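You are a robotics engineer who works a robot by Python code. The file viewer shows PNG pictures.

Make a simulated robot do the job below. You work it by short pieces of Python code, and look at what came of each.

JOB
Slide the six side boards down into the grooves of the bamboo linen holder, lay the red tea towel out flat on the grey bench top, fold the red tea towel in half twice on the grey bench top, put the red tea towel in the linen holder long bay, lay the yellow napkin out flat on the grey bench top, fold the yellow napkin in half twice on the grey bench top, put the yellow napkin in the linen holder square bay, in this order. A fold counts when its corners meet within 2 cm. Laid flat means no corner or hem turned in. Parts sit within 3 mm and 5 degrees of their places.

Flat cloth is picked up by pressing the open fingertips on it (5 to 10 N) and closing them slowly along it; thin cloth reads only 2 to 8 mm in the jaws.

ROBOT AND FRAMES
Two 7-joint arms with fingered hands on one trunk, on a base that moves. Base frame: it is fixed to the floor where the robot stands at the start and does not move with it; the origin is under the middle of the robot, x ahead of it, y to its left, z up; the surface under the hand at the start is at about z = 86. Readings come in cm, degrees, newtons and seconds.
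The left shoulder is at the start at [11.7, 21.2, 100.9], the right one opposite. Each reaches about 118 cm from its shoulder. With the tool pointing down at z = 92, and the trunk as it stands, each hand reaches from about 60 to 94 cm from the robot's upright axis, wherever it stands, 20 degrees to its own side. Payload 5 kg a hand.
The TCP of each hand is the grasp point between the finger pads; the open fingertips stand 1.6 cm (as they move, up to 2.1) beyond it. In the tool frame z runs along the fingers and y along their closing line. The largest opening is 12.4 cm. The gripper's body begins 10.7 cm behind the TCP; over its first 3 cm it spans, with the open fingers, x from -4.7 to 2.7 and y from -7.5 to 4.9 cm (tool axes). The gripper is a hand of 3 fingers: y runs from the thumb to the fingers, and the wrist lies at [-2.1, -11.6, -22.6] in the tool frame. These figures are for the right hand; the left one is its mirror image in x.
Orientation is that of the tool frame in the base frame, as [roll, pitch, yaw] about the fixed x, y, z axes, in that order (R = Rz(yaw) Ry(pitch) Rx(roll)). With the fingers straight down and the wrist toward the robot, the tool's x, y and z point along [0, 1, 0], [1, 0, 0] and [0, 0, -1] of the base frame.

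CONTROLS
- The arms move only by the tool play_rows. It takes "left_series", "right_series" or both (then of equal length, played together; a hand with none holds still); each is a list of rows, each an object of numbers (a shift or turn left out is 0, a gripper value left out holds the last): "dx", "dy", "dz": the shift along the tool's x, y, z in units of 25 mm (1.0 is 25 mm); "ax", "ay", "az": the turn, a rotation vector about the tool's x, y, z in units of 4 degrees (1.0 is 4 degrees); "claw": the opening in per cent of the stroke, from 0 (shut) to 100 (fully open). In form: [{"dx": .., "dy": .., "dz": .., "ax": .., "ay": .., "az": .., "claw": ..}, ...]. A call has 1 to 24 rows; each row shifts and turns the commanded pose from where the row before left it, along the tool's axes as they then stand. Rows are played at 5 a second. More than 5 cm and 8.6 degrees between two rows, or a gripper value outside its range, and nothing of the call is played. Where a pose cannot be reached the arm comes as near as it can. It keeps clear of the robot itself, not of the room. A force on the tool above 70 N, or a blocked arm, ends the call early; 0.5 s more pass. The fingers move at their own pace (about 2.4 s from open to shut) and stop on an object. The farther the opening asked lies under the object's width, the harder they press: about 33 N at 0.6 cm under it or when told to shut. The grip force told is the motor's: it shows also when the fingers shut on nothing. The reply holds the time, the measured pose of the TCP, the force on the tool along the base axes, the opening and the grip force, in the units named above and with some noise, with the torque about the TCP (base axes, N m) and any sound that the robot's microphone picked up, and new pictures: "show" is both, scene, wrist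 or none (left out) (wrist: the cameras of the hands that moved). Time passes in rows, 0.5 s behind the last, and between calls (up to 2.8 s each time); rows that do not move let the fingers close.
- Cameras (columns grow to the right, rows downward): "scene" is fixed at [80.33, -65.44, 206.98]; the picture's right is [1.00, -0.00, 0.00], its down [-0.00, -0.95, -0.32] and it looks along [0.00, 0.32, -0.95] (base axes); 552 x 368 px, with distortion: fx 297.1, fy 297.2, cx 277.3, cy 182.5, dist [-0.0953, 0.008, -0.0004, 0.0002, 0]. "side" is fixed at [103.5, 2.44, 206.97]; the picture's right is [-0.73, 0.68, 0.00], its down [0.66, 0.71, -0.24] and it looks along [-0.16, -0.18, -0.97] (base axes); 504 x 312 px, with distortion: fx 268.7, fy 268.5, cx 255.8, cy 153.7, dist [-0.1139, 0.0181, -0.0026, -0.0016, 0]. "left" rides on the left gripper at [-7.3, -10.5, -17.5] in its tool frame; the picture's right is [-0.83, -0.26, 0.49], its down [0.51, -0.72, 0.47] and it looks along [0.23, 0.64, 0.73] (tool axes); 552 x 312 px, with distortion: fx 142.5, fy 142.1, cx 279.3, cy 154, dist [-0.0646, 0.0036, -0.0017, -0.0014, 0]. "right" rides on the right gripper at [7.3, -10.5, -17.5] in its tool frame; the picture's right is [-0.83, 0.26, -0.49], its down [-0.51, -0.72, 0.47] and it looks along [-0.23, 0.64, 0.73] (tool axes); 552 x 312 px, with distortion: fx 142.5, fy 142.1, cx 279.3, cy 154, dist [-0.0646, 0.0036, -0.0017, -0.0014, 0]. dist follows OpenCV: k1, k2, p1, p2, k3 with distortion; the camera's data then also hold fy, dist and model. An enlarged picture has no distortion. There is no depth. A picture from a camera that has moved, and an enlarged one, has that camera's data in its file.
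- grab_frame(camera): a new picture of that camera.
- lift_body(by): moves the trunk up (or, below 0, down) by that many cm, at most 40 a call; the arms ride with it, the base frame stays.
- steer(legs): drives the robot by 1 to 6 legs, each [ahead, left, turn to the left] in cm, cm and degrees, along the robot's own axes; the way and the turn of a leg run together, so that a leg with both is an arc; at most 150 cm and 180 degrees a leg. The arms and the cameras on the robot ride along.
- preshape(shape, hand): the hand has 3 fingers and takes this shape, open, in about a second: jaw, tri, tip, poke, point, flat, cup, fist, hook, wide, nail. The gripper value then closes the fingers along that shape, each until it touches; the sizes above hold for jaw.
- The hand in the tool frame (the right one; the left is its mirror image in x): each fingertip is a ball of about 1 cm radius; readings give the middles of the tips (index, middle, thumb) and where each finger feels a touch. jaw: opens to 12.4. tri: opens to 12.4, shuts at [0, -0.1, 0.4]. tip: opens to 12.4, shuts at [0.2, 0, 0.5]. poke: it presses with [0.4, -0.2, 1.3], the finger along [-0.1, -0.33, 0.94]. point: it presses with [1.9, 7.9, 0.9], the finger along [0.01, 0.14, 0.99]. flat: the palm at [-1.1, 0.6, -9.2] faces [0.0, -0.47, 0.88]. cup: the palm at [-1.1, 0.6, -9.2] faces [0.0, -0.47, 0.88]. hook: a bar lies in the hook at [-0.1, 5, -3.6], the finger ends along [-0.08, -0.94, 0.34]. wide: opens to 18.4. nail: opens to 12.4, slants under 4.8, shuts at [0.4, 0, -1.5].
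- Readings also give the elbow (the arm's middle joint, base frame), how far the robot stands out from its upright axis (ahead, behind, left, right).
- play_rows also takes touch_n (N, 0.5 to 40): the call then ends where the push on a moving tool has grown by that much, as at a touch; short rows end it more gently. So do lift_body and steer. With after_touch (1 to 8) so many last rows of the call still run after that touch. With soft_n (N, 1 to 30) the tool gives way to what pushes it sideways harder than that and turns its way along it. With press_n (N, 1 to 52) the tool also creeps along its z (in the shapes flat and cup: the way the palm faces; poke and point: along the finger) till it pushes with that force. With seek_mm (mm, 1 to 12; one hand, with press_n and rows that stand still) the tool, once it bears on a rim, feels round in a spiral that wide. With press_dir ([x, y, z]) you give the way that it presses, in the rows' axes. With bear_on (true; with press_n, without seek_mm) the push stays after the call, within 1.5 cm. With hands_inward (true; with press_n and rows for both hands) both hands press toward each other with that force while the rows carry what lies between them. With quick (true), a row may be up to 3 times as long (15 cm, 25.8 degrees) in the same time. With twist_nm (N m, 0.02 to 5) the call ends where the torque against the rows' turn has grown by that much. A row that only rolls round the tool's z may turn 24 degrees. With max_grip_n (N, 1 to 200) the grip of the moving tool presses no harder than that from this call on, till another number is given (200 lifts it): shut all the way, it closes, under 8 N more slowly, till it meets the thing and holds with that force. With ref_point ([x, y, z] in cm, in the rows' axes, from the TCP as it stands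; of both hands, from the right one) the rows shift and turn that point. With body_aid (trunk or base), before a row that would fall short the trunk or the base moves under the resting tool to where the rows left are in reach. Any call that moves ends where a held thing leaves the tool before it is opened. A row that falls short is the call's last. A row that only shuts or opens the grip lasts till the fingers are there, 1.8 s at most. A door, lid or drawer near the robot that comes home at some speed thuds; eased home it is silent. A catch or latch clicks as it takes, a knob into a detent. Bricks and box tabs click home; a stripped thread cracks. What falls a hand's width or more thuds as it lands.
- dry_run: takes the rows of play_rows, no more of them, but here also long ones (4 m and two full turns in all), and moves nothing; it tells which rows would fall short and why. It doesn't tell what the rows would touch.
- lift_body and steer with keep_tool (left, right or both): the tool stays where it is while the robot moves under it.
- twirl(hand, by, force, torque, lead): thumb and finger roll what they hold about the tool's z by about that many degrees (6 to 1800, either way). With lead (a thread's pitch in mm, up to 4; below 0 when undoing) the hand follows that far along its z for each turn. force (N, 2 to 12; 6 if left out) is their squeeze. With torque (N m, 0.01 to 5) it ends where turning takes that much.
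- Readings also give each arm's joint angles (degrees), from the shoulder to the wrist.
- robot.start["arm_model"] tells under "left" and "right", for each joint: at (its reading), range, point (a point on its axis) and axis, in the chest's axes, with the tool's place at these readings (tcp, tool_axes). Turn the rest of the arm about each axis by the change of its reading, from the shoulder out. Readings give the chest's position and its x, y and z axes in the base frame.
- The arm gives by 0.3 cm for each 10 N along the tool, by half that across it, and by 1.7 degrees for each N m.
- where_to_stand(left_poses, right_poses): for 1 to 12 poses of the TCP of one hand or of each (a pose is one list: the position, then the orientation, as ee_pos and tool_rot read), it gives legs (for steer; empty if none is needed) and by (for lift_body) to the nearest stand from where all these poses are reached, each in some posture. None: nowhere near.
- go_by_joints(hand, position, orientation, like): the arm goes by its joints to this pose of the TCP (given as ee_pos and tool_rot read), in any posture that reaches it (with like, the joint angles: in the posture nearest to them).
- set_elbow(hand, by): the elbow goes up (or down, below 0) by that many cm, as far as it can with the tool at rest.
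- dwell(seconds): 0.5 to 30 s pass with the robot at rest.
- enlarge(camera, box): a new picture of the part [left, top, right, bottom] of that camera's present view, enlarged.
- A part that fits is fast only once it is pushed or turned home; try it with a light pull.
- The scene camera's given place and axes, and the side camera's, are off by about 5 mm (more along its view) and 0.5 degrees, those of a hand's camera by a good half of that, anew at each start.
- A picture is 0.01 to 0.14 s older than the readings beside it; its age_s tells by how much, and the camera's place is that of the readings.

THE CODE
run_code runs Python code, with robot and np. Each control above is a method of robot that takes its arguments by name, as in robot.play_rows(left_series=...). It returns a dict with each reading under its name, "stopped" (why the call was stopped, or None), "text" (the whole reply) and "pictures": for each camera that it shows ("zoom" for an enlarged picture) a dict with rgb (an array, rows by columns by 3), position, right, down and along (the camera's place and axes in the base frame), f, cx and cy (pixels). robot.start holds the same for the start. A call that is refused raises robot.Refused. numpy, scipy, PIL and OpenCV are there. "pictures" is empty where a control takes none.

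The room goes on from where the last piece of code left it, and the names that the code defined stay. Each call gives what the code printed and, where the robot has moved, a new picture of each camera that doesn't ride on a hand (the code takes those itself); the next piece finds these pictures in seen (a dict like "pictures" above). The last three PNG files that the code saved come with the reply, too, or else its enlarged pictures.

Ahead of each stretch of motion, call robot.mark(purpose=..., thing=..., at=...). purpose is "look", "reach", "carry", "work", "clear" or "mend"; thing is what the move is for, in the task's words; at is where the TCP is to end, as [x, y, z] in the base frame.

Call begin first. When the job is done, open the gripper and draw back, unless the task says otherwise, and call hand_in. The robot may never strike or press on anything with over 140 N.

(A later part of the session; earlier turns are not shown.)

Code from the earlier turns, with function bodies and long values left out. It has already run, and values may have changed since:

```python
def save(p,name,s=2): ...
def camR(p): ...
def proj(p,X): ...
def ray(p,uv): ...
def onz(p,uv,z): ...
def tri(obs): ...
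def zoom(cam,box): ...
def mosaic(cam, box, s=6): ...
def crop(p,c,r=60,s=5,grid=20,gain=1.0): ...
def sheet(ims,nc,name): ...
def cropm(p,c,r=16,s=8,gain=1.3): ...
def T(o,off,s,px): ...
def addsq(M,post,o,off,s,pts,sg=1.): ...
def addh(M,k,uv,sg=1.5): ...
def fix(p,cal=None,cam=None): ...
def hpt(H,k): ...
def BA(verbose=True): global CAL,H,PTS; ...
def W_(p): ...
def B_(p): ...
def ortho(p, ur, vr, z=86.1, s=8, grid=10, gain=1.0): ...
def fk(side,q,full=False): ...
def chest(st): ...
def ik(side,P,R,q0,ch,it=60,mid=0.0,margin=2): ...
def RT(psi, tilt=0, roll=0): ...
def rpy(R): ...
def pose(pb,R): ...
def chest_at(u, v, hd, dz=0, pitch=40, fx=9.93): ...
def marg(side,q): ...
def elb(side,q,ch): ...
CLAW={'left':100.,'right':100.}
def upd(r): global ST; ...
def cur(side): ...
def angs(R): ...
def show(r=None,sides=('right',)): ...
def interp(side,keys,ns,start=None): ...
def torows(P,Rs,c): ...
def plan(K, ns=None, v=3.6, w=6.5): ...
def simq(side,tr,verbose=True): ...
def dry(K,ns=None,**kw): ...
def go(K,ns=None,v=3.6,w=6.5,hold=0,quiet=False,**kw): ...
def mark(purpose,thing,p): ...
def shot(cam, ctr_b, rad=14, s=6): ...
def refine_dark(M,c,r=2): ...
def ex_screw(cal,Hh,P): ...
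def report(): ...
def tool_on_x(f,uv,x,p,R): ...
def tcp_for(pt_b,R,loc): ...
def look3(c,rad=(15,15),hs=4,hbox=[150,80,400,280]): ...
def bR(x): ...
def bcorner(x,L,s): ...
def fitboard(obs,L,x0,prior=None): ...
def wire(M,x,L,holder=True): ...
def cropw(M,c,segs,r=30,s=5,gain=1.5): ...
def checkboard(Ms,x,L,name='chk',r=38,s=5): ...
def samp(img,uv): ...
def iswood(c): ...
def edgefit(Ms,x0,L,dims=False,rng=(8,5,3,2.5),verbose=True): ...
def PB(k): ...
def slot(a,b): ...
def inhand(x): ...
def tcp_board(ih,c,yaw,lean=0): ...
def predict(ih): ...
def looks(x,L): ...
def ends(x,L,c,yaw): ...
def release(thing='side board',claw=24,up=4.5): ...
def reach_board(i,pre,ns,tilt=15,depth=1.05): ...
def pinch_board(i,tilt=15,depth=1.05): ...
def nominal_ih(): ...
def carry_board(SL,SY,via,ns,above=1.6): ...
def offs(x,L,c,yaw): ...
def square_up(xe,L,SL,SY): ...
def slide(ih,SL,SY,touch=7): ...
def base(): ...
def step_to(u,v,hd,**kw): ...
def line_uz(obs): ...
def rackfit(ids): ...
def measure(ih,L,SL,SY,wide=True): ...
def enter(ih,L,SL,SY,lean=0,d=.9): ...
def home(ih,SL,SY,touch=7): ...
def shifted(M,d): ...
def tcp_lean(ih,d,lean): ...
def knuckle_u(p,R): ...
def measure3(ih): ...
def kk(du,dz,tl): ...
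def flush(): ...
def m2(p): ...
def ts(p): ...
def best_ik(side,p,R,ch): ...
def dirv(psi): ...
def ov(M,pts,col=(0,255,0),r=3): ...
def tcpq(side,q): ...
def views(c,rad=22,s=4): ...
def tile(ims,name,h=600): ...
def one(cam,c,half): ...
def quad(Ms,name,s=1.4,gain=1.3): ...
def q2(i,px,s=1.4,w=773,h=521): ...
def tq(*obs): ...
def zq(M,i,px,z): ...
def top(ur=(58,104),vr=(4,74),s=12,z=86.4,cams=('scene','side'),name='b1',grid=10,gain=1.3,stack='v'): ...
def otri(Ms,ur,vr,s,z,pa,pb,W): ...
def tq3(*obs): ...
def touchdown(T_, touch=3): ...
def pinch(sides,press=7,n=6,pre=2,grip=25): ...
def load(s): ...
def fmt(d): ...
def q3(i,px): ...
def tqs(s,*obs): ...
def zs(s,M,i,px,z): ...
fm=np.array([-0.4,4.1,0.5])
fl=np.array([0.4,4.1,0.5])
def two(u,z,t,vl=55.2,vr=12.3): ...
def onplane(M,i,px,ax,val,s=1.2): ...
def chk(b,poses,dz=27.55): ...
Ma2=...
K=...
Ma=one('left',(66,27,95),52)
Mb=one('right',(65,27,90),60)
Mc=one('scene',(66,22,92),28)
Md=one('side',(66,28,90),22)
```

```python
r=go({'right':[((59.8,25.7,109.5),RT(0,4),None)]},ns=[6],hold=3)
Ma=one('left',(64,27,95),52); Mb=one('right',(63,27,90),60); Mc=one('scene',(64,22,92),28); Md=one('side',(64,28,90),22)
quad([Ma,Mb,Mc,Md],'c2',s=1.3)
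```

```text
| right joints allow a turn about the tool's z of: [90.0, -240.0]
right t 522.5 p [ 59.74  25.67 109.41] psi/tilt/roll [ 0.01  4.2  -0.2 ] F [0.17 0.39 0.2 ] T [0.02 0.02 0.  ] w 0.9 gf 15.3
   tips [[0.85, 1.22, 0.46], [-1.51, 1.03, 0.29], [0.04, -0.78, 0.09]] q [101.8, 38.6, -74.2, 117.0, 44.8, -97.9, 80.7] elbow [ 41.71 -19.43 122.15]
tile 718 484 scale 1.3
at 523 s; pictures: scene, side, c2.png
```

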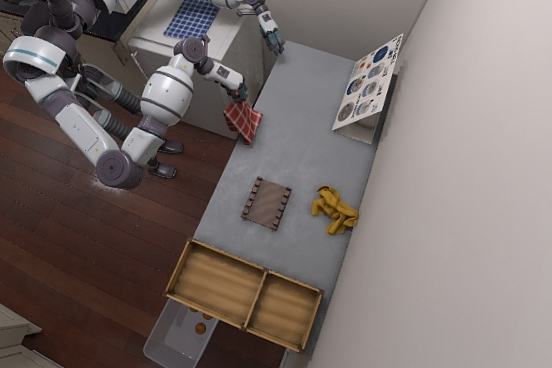

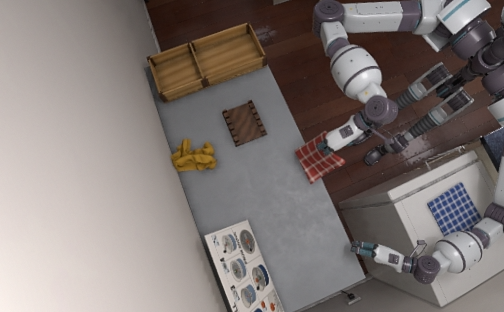

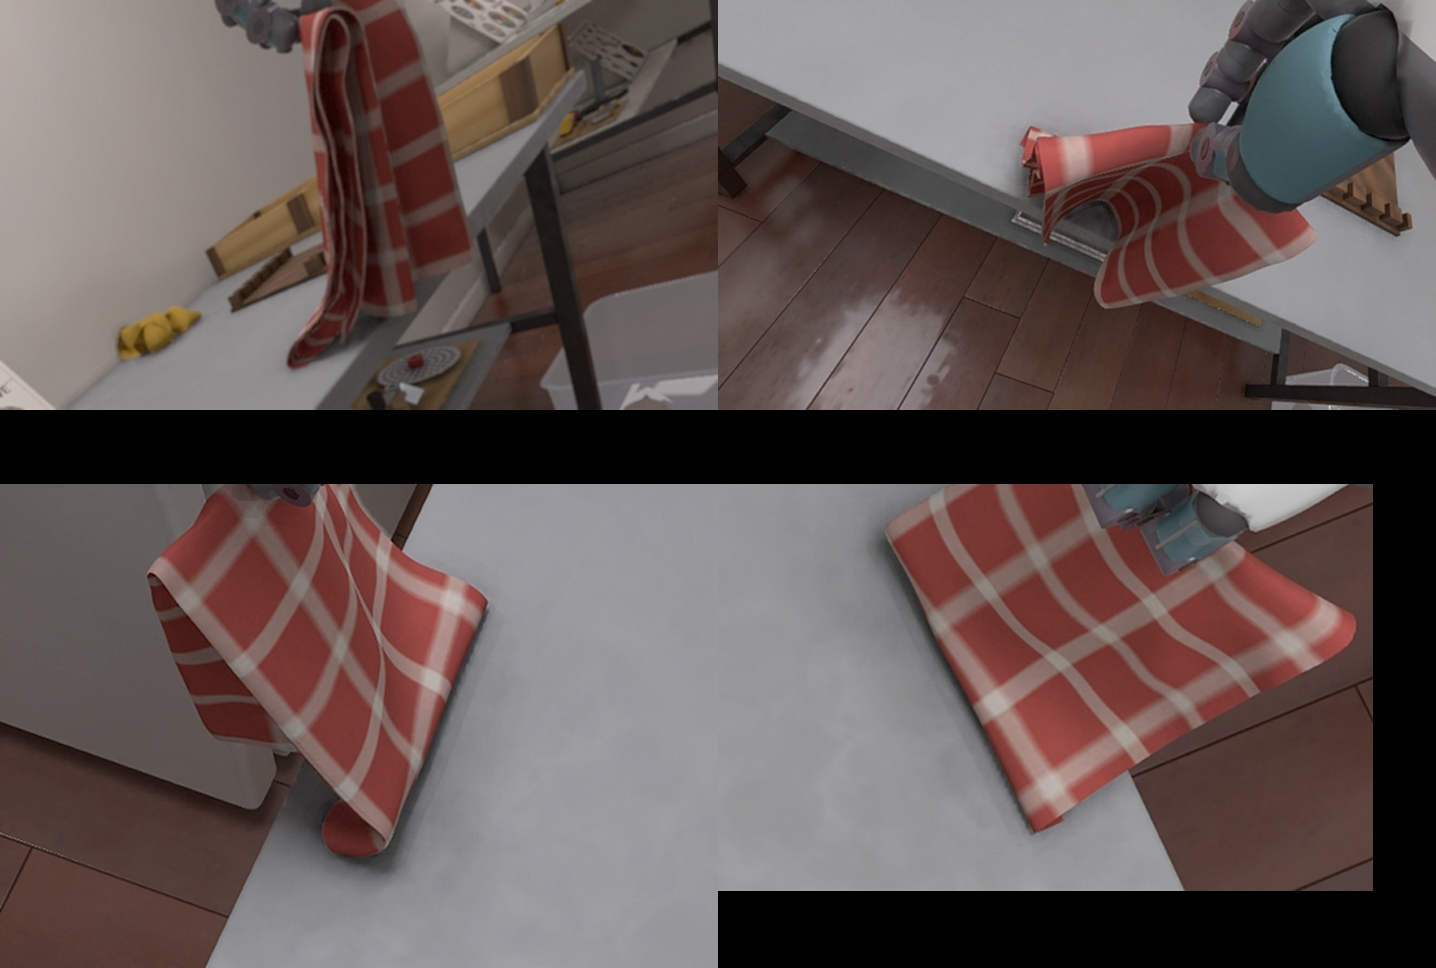

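```python
mark('mend','red tea towel',(82,25.7,91.5))
K={'right':[((63.5,25.7,108),RT(0,2),None),((69,25.7,104),RT(0,-3),None),((75.5,25.7,97.8),RT(0,-8),None),((82,25.7,91.5),RT(0,-12),None)]}
r=go(K,ns=[4,5,6,7],hold=2)
Ma=one('left',(74,28,88),34); Mb=one('right',(74,27,87),100); Mc=one('scene',(76,22,87),26); Md=one('side',(68,29,87),16)
quad([Ma,Mb,Mc,Md],'c2',s=1.3)
Ms=top((58,98),(10,42),s=14,stack='h',name='c1',grid=5)
```

```text
| right joints allow a turn about the tool's z of: [70.0, -80.0]
right t 528.2 p [82.14 25.81 91.58] psi/tilt/roll [  0.1 -11.7   0. ] F [-0.77 -0.51 -0.8 ] T [ 0.03 -0.01 -0.01] w 0.9 gf 14.5
   tips [[0.85, 1.22, 0.46], [-1.51, 1.03, 0.29], [-0.02, -0.81, 0.16]] q [96.2, 23.6, -75.9, 63.2, 53.7, -73.6, 52.0] elbow [ 43.83  -7.72 117.22]
tile 718 484 scale 1.3
at 528 s; pictures: scene, side, c2.png, c1.png
```

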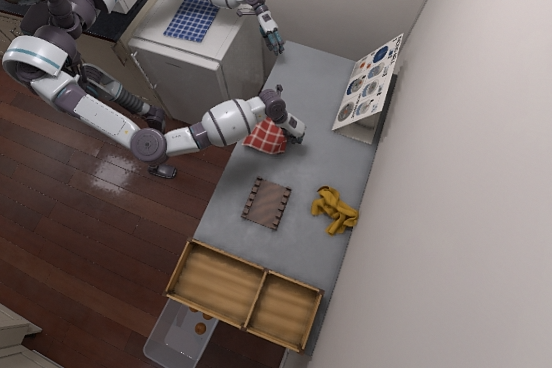

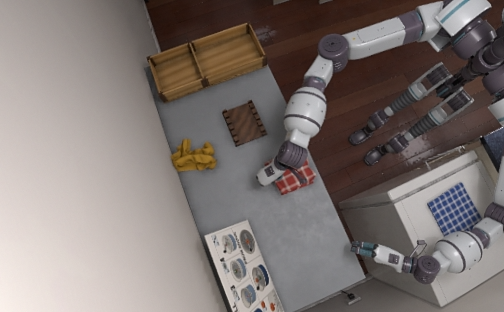

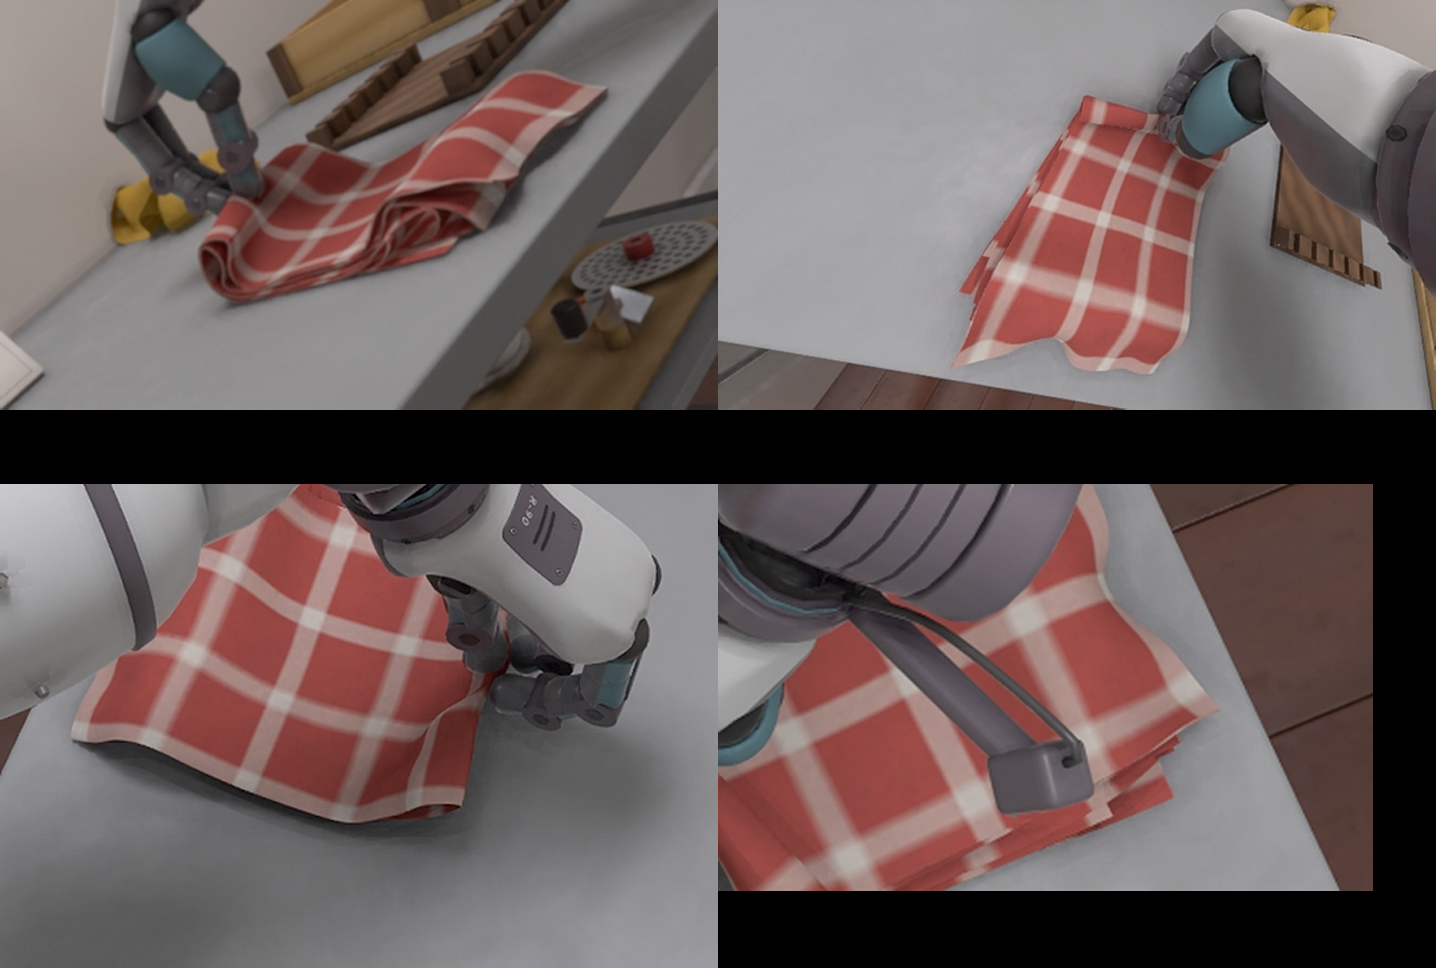

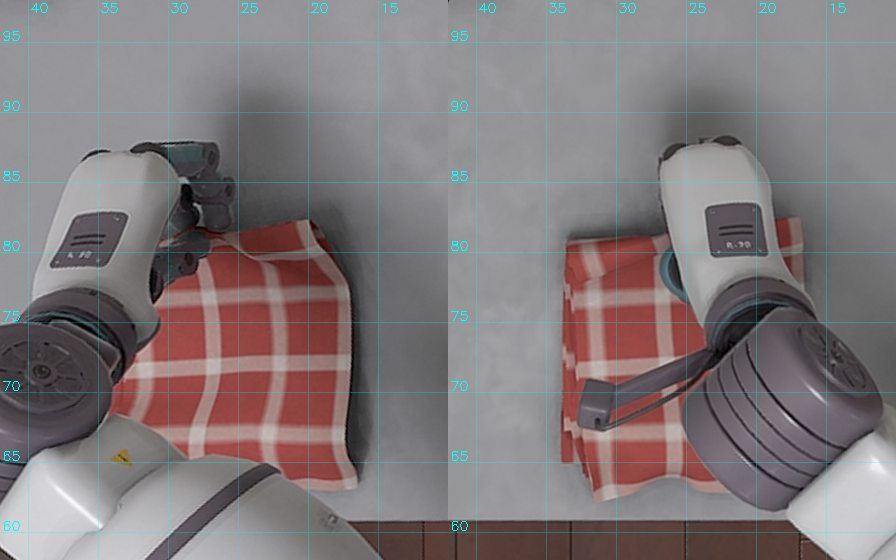

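```python
mark('mend','red tea towel',(70.5,25.9,107.3))
K={'right':[((77,25.8,98),RT(0,-10),None),((70.5,25.9,107.3),RT(0,-8),None)]}
r=go(K,ns=[6,8],hold=3)
Ma=one('left',(67,28,93),44); Mb=one('right',(66,27,88),60); Mc=one('scene',(67,22,90),26); Md=one('side',(67,29,88),18)
quad([Ma,Mb,Mc,Md],'c2',s=1.3)
```

```text
| right joints allow a turn about the tool's z of: [130.0, -150.0]
right t 531.7 p [ 70.44  25.94 107.32] psi/tilt/roll [-0.16 -8.5  -0.4 ] F [-0.25  0.65 -0.3 ] T [-0.01  0.02 -0.03] w 0.9 gf 15.0
   tips [[0.85, 1.22, 0.46], [-1.51, 1.03, 0.29], [-0.02, -0.81, 0.16]] q [102.3, 33.0, -72.4, 92.3, 55.2, -91.2, 65.4] elbow [ 43.3  -15.41 122.67]
tile 718 484 scale 1.3
at 532 s; pictures: scene, side, c2.png
```

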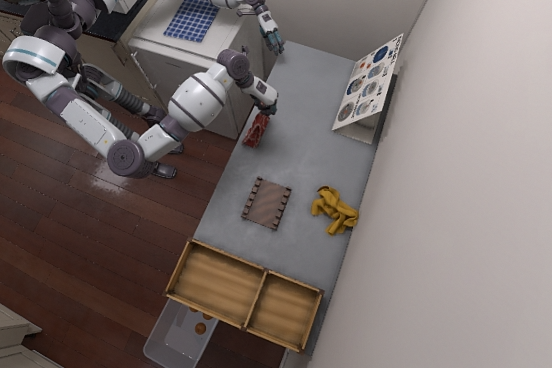

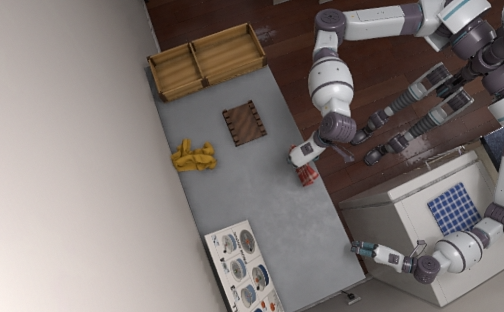

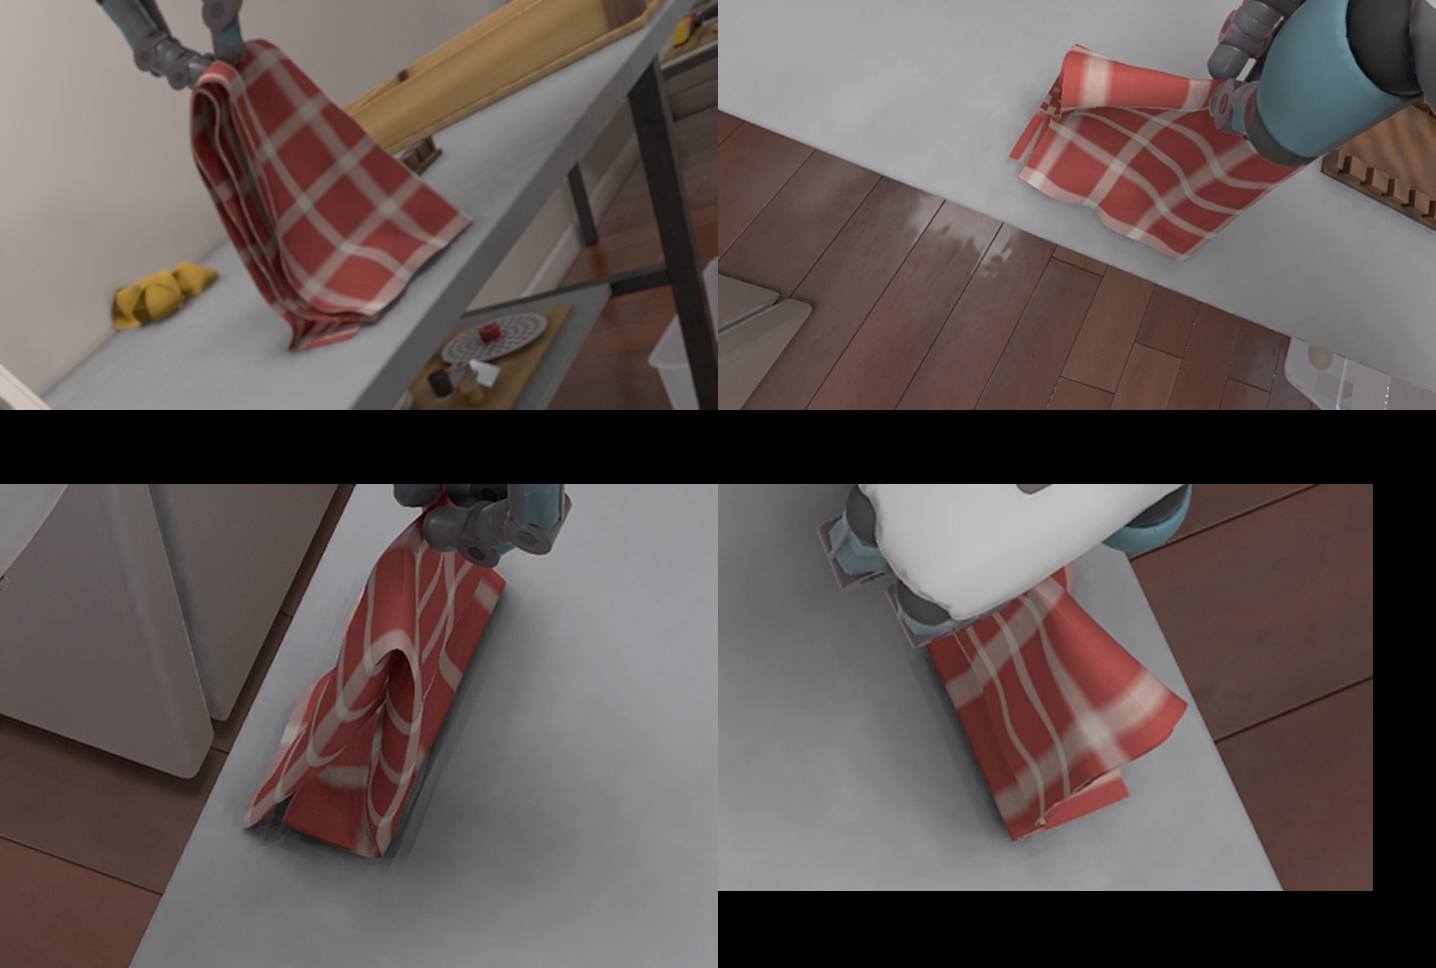

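```python
mark('work','red tea towel',(84.5,26.1,92))
K={'right':[((75.5,26.1,103),RT(0,-10),None),((80.5,26.1,97.3),RT(0,-12),None),((84.5,26.1,92),RT(0,-14),None)]}
r=go(K,ns=[5,5,6],hold=2)
Ma=one('left',(74,28,88),34); Mb=one('right',(74,27,87),100); Mc=one('scene',(76,22,87),26); Md=one('side',(68,29,87),16)
quad([Ma,Mb,Mc,Md],'c2',s=1.3)
Ms=top((58,98),(10,42),s=14,stack='h',name='c1',grid=5)
```

```text
| right joints allow a turn about the tool's z of: [50.0, -60.0]
right t 535.6 p [84.69 26.   92.21] psi/tilt/roll [  0.12 -13.6    0.51] F [0.46 1.04 0.  ] T [-0.05 -0.01  0.  ] w 0.9 gf 14.6
   tips [[0.77, 1.11, 0.44], [-1.51, 1.03, 0.29], [-0.02, -0.81, 0.16]] q [96.9, 19.7, -73.6, 54.1, 55.4, -73.2, 46.1] elbow [ 44.52  -4.19 117.66]
tile 718 484 scale 1.3
at 536 s; pictures: scene, side, c2.png, c1.png
```

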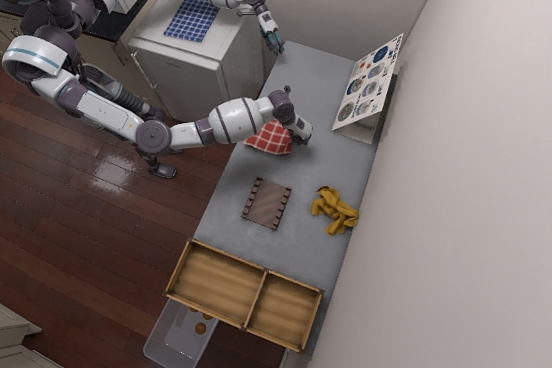

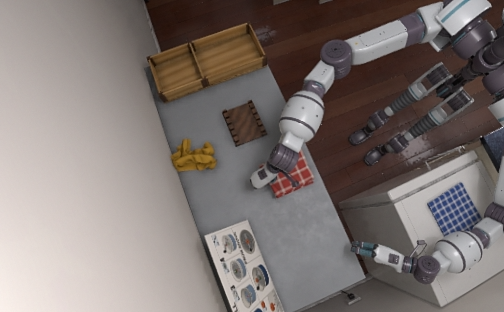

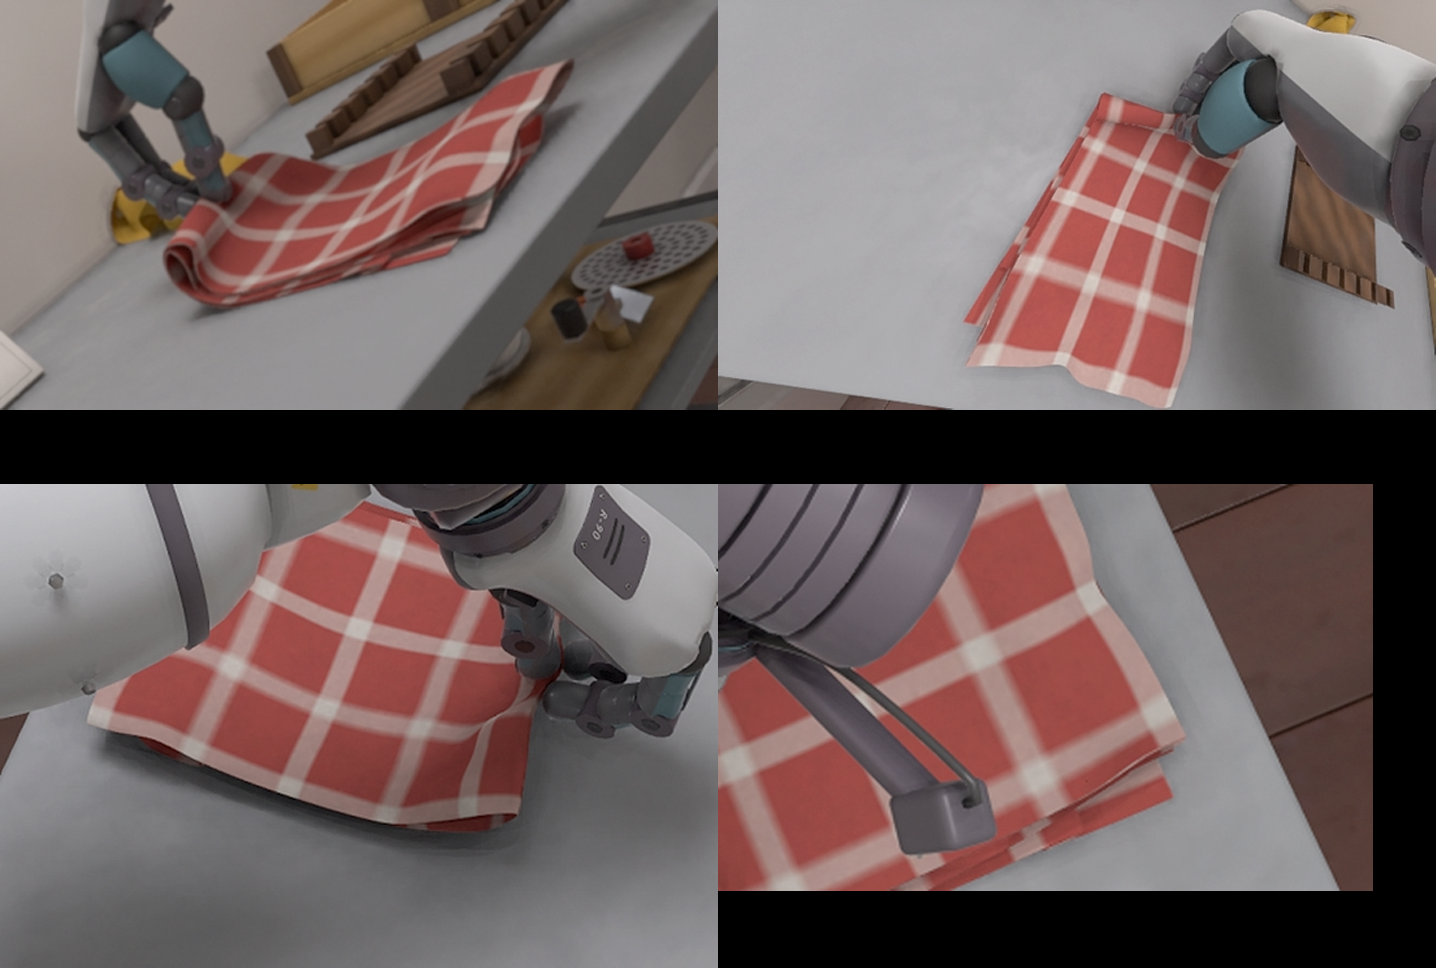

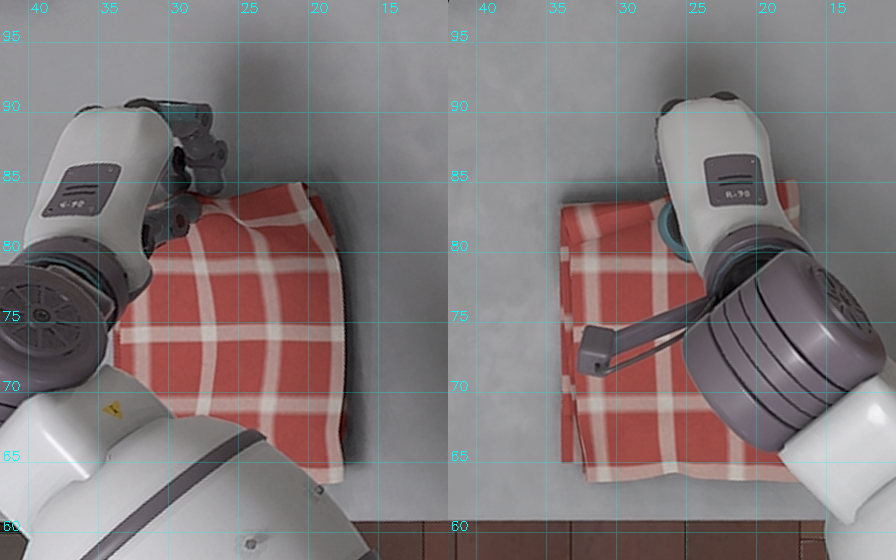

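```python
def tight(cam,c,half):
    g=robot.grab_frame(camera=cam)['pictures'][cam]; uv=proj(g,W_(c))[0]; Hh,Ww=g['rgb'].shape[:2]; hw=half*Ww/Hh
    z=zoom(cam,[round(uv[0]-hw),round(uv[1]-half),round(uv[0]+hw),round(uv[1]+half)]); z['cam']=cam; return z
Ma=tight('left',(68,32,87),13); Mb=one('side',(68,31,87),12); Mc=one('right',(68,32,87),26); Md=one('scene',(68,18,87),13)
quad([Ma,Mb,Mc,Md],'c2',s=1.3,gain=1.5)
```

```text
tile 718 484 scale 1.3
at 536 s; pictures: c2.png
```

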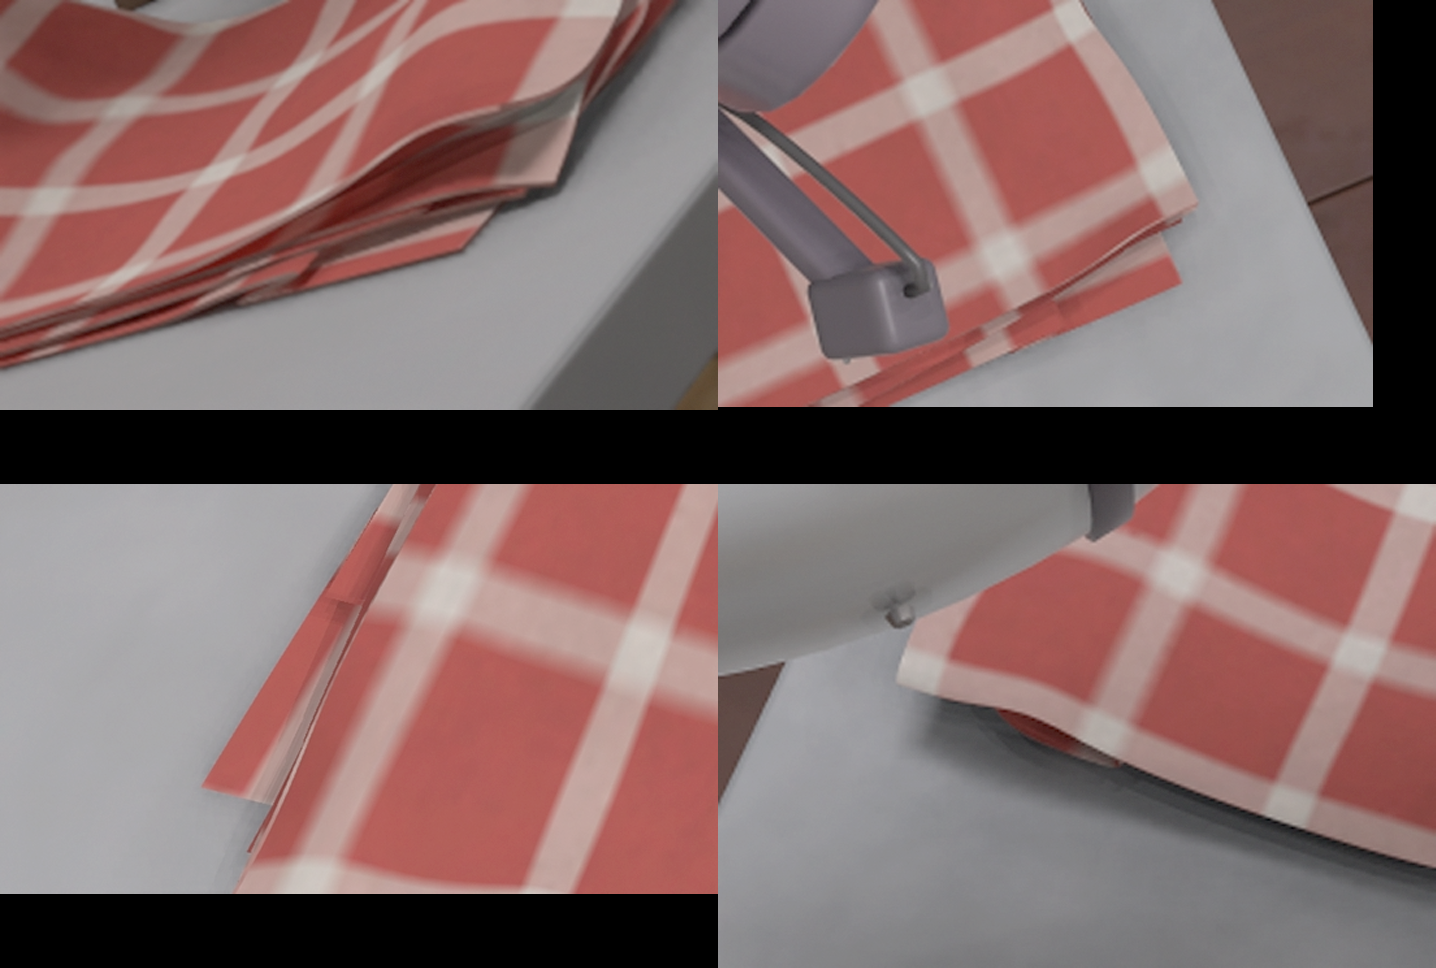

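```python
for n,a,b in [('A',(503,106),(1181,212)),('B',(556,182),(1197,207)),('C',(527,191),(1183,220)),('D',(463,251),(1181,283))]:
    print(n,tqs(1.3,(Ma,0,a),(Mb,1,b)))
print(tqs(1.3,(Ma,0,(527,191)),(Mc,2,(249,853))),tqs(1.3,(Ma,0,(463,251)),(Mc,2,(203,786))))
```

```text
A (array([64.32, 32.15, 88.03]), array([0.27, 0.27]))
B (array([63.62, 32.23, 86.3 ]), array([0.01, 0.01]))
C (array([64.12, 32.41, 86.34]), array([0.03, 0.03]))
D (array([64.84, 33.95, 86.07]), array([0.03, 0.03]))
(array([64.19, 32.48, 86.29]), array([0.14, 0.14])) (array([64.88, 34.04, 86.05]), array([0.12, 0.12]))
at 536 s; pictures: none, as the robot has not moved
```

```python
mark('work','red tea towel',(86.1,26.2,89.2))
r=go({'right':[((85.5,26.2,92.1),RT(0,-14),None),((86.1,26.2,89.3),RT(0,-14),None)]},ns=[3,5],quiet=True)
mark('clear','red tea towel',(87,26.2,94))
rows=[{'claw':18.},{'claw':34.,'dz':-0.1},{'claw':50.,'dz':-0.1},{'dx':0.},{'dx':0.}]
r=upd(robot.play_rows(right_series=rows)); CLAW['right']=50.
p,_=cur('right')
r=go({'right':[(p+[1.0,0,4.5],RT(0,-11),None)]},ns=[4],hold=1)
Ma=tight('left',(68,32,87),13); Mb=one('side',(68,31,87),12); Mc=one('left',(76,28,88),34); Md=one('scene',(76,22,87),26)
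quad([Ma,Mb,Mc,Md],'c2',s=1.3,gain=1.5)
```

```text
| right joints allow a turn about the tool's z of: [50.0, -60.0]
right t 540.9 p [87.16 26.45 93.94] psi/tilt/roll [  0.06 -11.2    0.31] F [-0.7   0.69  0.4 ] T [-0.03  0.01 -0.01] w 5.99 gf 0.0
   tips [[0.97, 3.96, 0.43], [-1.61, 4.14, 0.52], [0.03, -4.1, 0.25]] q [98.7, 17.7, -73.6, 49.6, 54.8, -71.3, 44.2] elbow [ 44.87  -2.57 119.  ]
tile 718 484 scale 1.3
at 541 s; pictures: scene, side, c2.png
```

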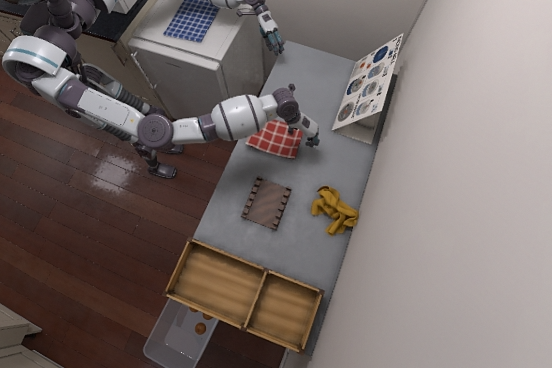

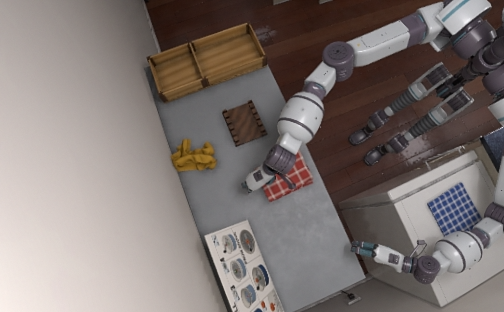

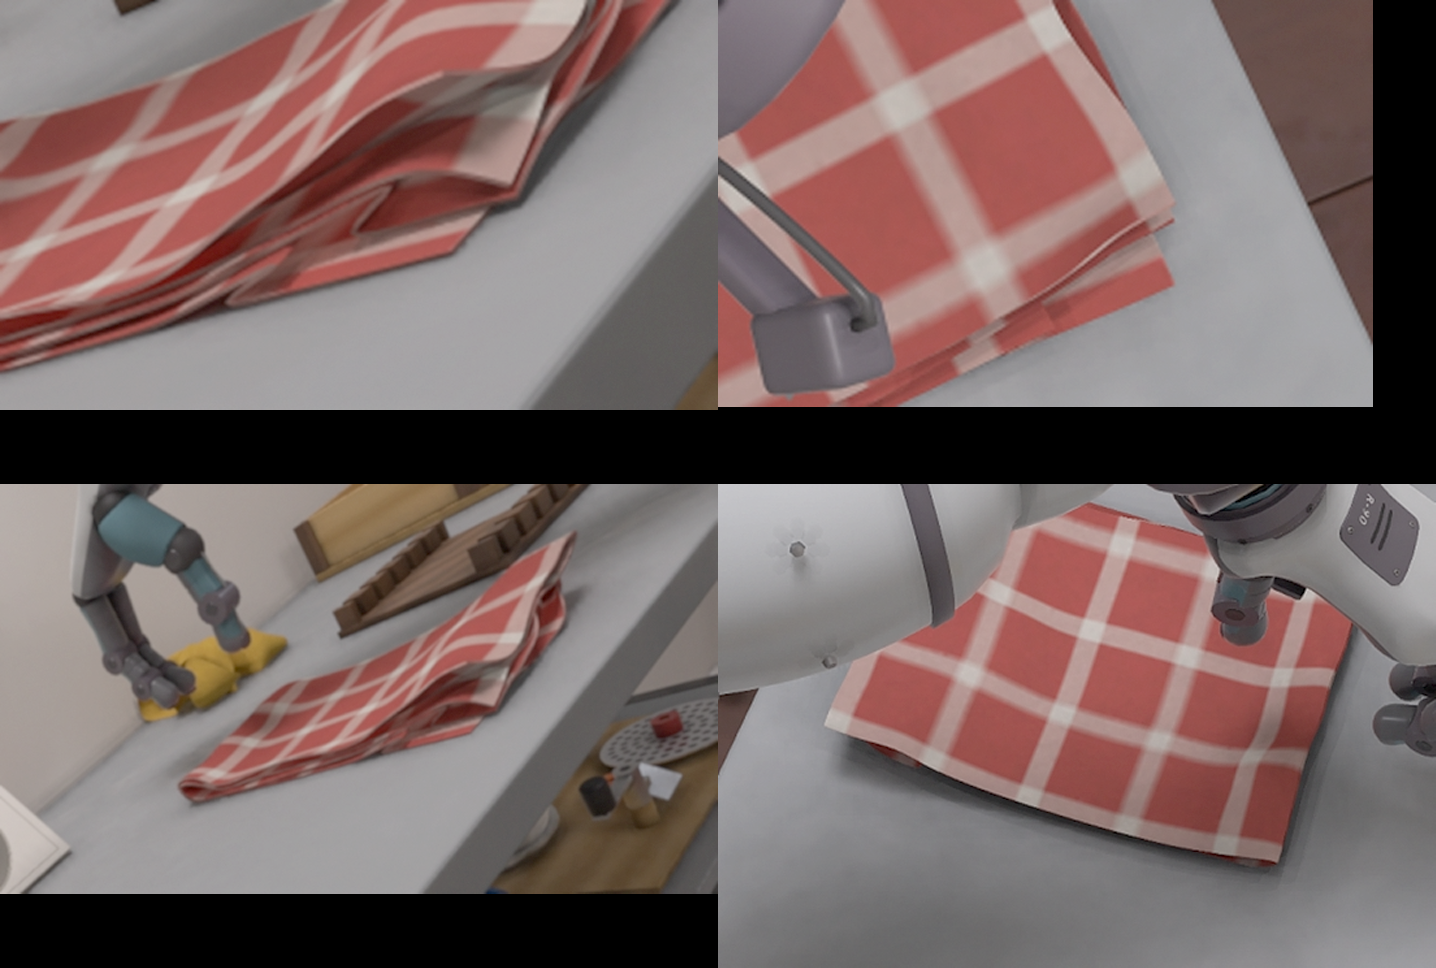

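```python
Lp=RT(-85,-9); Rp=RT(60,-9)
l0=tcp_for((66.9,29.6,91.2),Lp,fl); r0=tcp_for((67.3,19.5,91.2),Rp,fm)
K={'left':[((63,52,96),RT(-60,12),None),(l0,Lp,None)],'right':[((76,20,96),RT(25,-10),None),(r0,Rp,None)]}
dry(K,ns=[7,8])
```

```text
ns [7 8]
left sim: max err 0.00 min margin 34 elbow zmin 103 end q [ 89.  20. -64.  71.  86. -81. -53.] elbow [ 28.76  62.44 112.09]
right sim: max err 0.00 min margin 40 elbow zmin 116 end q [ 88.  48. -72.  96.  76. -64.  -3.] elbow [ 35.96 -26.84 116.03]
every row is in reach
left fingertips at the last pose, as now bent (base frame): [[71.9, 3.9, 91.1], [74.1, 3.1, 91.1], [74.9, 11.1, 92.5]]
right fingertips at the last pose, as now bent (base frame): [[68.8, -5.3, 91.3], [70.5, -7.2, 91.3], [63.2, -11.0, 92.7]]
at 541 s; pictures: scene, side
```

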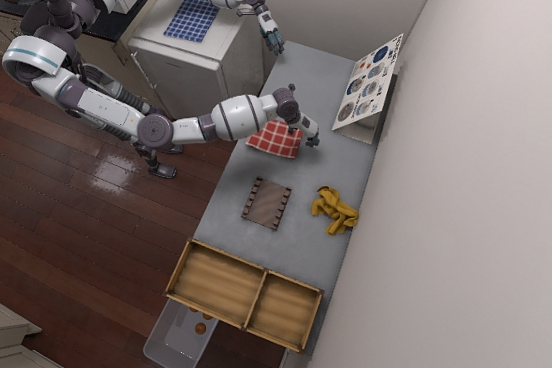

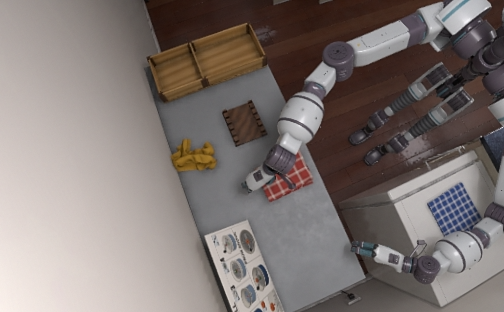

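```python
mark('work','red tea towel',l0-[0,0,3.6])
r=go(K,ns=[7,8],quiet=True)
r=go({'left':[(l0-[0,0,3.9],Lp,None)],'right':[(r0-[0,0,3.9],Rp,None)]},ns=[7],touch_n=3,quiet=True)
dn=(Lp.T@np.array([0,0,-1.])).tolist()
r=upd(robot.play_rows(left_series=[{'dx':0.}]*4,right_series=[{'dx':0.}]*4,press_n=5,press_dir=dn)); show(r,('left','right'))
pl,Rl=cur('left'); pr,Rr=cur('right'); print(pl+B_(Rl@fl),pr+B_(Rr@fm))
Ma=one('left',(66,32,87),34); Mb=one('right',(66,24,87),50); Mc=one('side',(67,30,87),14); Md=one('scene',(67,24,87),20)
quad([Ma,Mb,Mc,Md],'c2',s=1.3,gain=1.5)
```

```text
| left joints allow a turn about the tool's z of: [110.0, -140.0]
  | right joints allow a turn about the tool's z of: [170.0, -160.0]
left t 548.2 p [66.06 33.6  88.52] psi/tilt/roll [-84.89  -8.4    0.1 ] F [-0.5  -1.48  3.5 ] T [-0.18 -0.05 -0.03] w 5.86 gf 0.1
   tips [[-0.77, 3.95, 0.52], [1.57, 3.86, 0.49], [0.06, -4.01, 0.37]] q [84.3, 18.8, -60.3, 69.9, 81.2, -80.9, -55.0] elbow [ 27.85  61.5  108.65]
right t 548.2 p [64.81 16.58 88.66] psi/tilt/roll [60.07 -9.1  -0.2 ] F [ 1.65 -0.65  4.9 ] T [ 0.13 -0.13 -0.03] w 6.16 gf 0.0
   tips [[0.81, 4.05, 0.44], [-1.49, 4.01, 0.51], [0.02, -4.18, 0.23]] q [87.4, 47.4, -74.2, 95.2, 74.4, -60.5, -3.3] elbow [ 35.74 -26.69 114.85]
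[66.81 29.67 87.43] [67.14 19.82 87.52]
tile 718 484 scale 1.3
at 548 s; pictures: scene, side, c2.png
```

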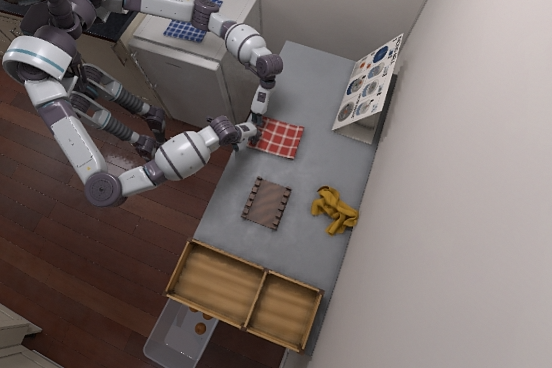

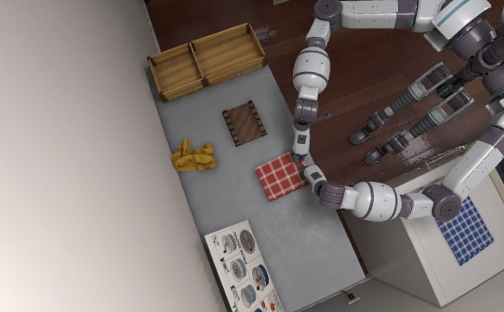

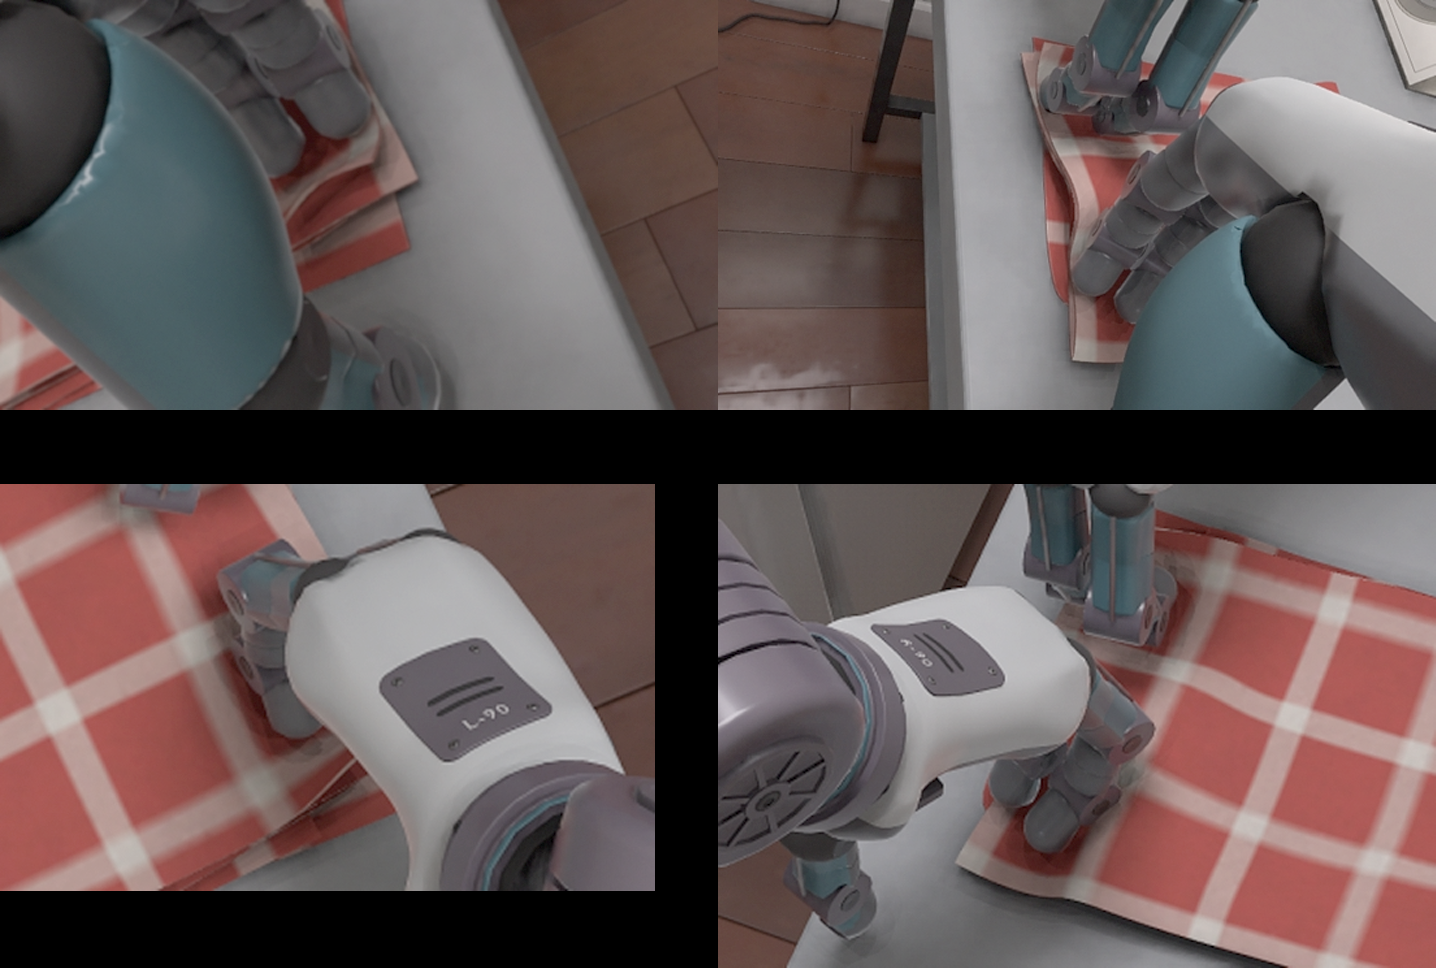

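```python
pl,Rl=cur('left')
r=go({'left':[(pl+[0,.1,.3],Lp,None),(pl+[-.9,2.3,.28],Lp,None)]},ns=[1,6],quiet=True)
Ma=one('left',(65,32,87),34)
r=upd(robot.play_rows(left_series=[{'dx':0.}]*5,press_n=5,press_dir=dn)); show(r,('left',))
Mb=one('left',(65,32,87),34)
pl,Rl=cur('left')
r=go({'left':[(pl+[0,.3,2.6],Lp,None),(pl+[0,2.2,3.0],Lp,None)]},ns=[2,2],hold=2)
Mc=one('left',(65,32,87),30); Md=one('right',(65,32,87),26)
quad([Ma,Mb,Mc,Md],'c2',s=1.3,gain=1.5)
```

```text
| left joints allow a turn about the tool's z of: [120.0, -140.0]
left t 551.5 p [65.25 36.01 88.49] psi/tilt/roll [-84.98  -9.     0.1 ] F [-0.49 -0.4   4.2 ] T [-0.22 -0.1   0.  ] w 5.57 gf 0.1
   tips [[-0.77, 2.85, 0.43], [1.51, 4.04, 0.49], [0.06, -4.01, 0.37]] q [83.7, 21.3, -59.6, 71.9, 81.3, -81.7, -55.2] elbow [ 27.1   63.14 108.44]
  | left joints allow a turn about the tool's z of: [120.0, -140.0]
left t 553.0 p [65.24 38.03 91.18] psi/tilt/roll [-85.38  -9.4    0.1 ] F [-0.04  0.09  0.8 ] T [ 0.02  0.01 -0.01] w 5.93 gf 0.1
   tips [[-0.78, 3.88, 0.57], [1.47, 3.91, 0.57], [0.06, -4.01, 0.37]] q [85.1, 22.5, -58.4, 72.4, 82.3, -84.3, -56.0] elbow [ 26.79  64.08 109.93]
tile 718 484 scale 1.3
at 553 s; pictures: scene, side, c2.png
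```

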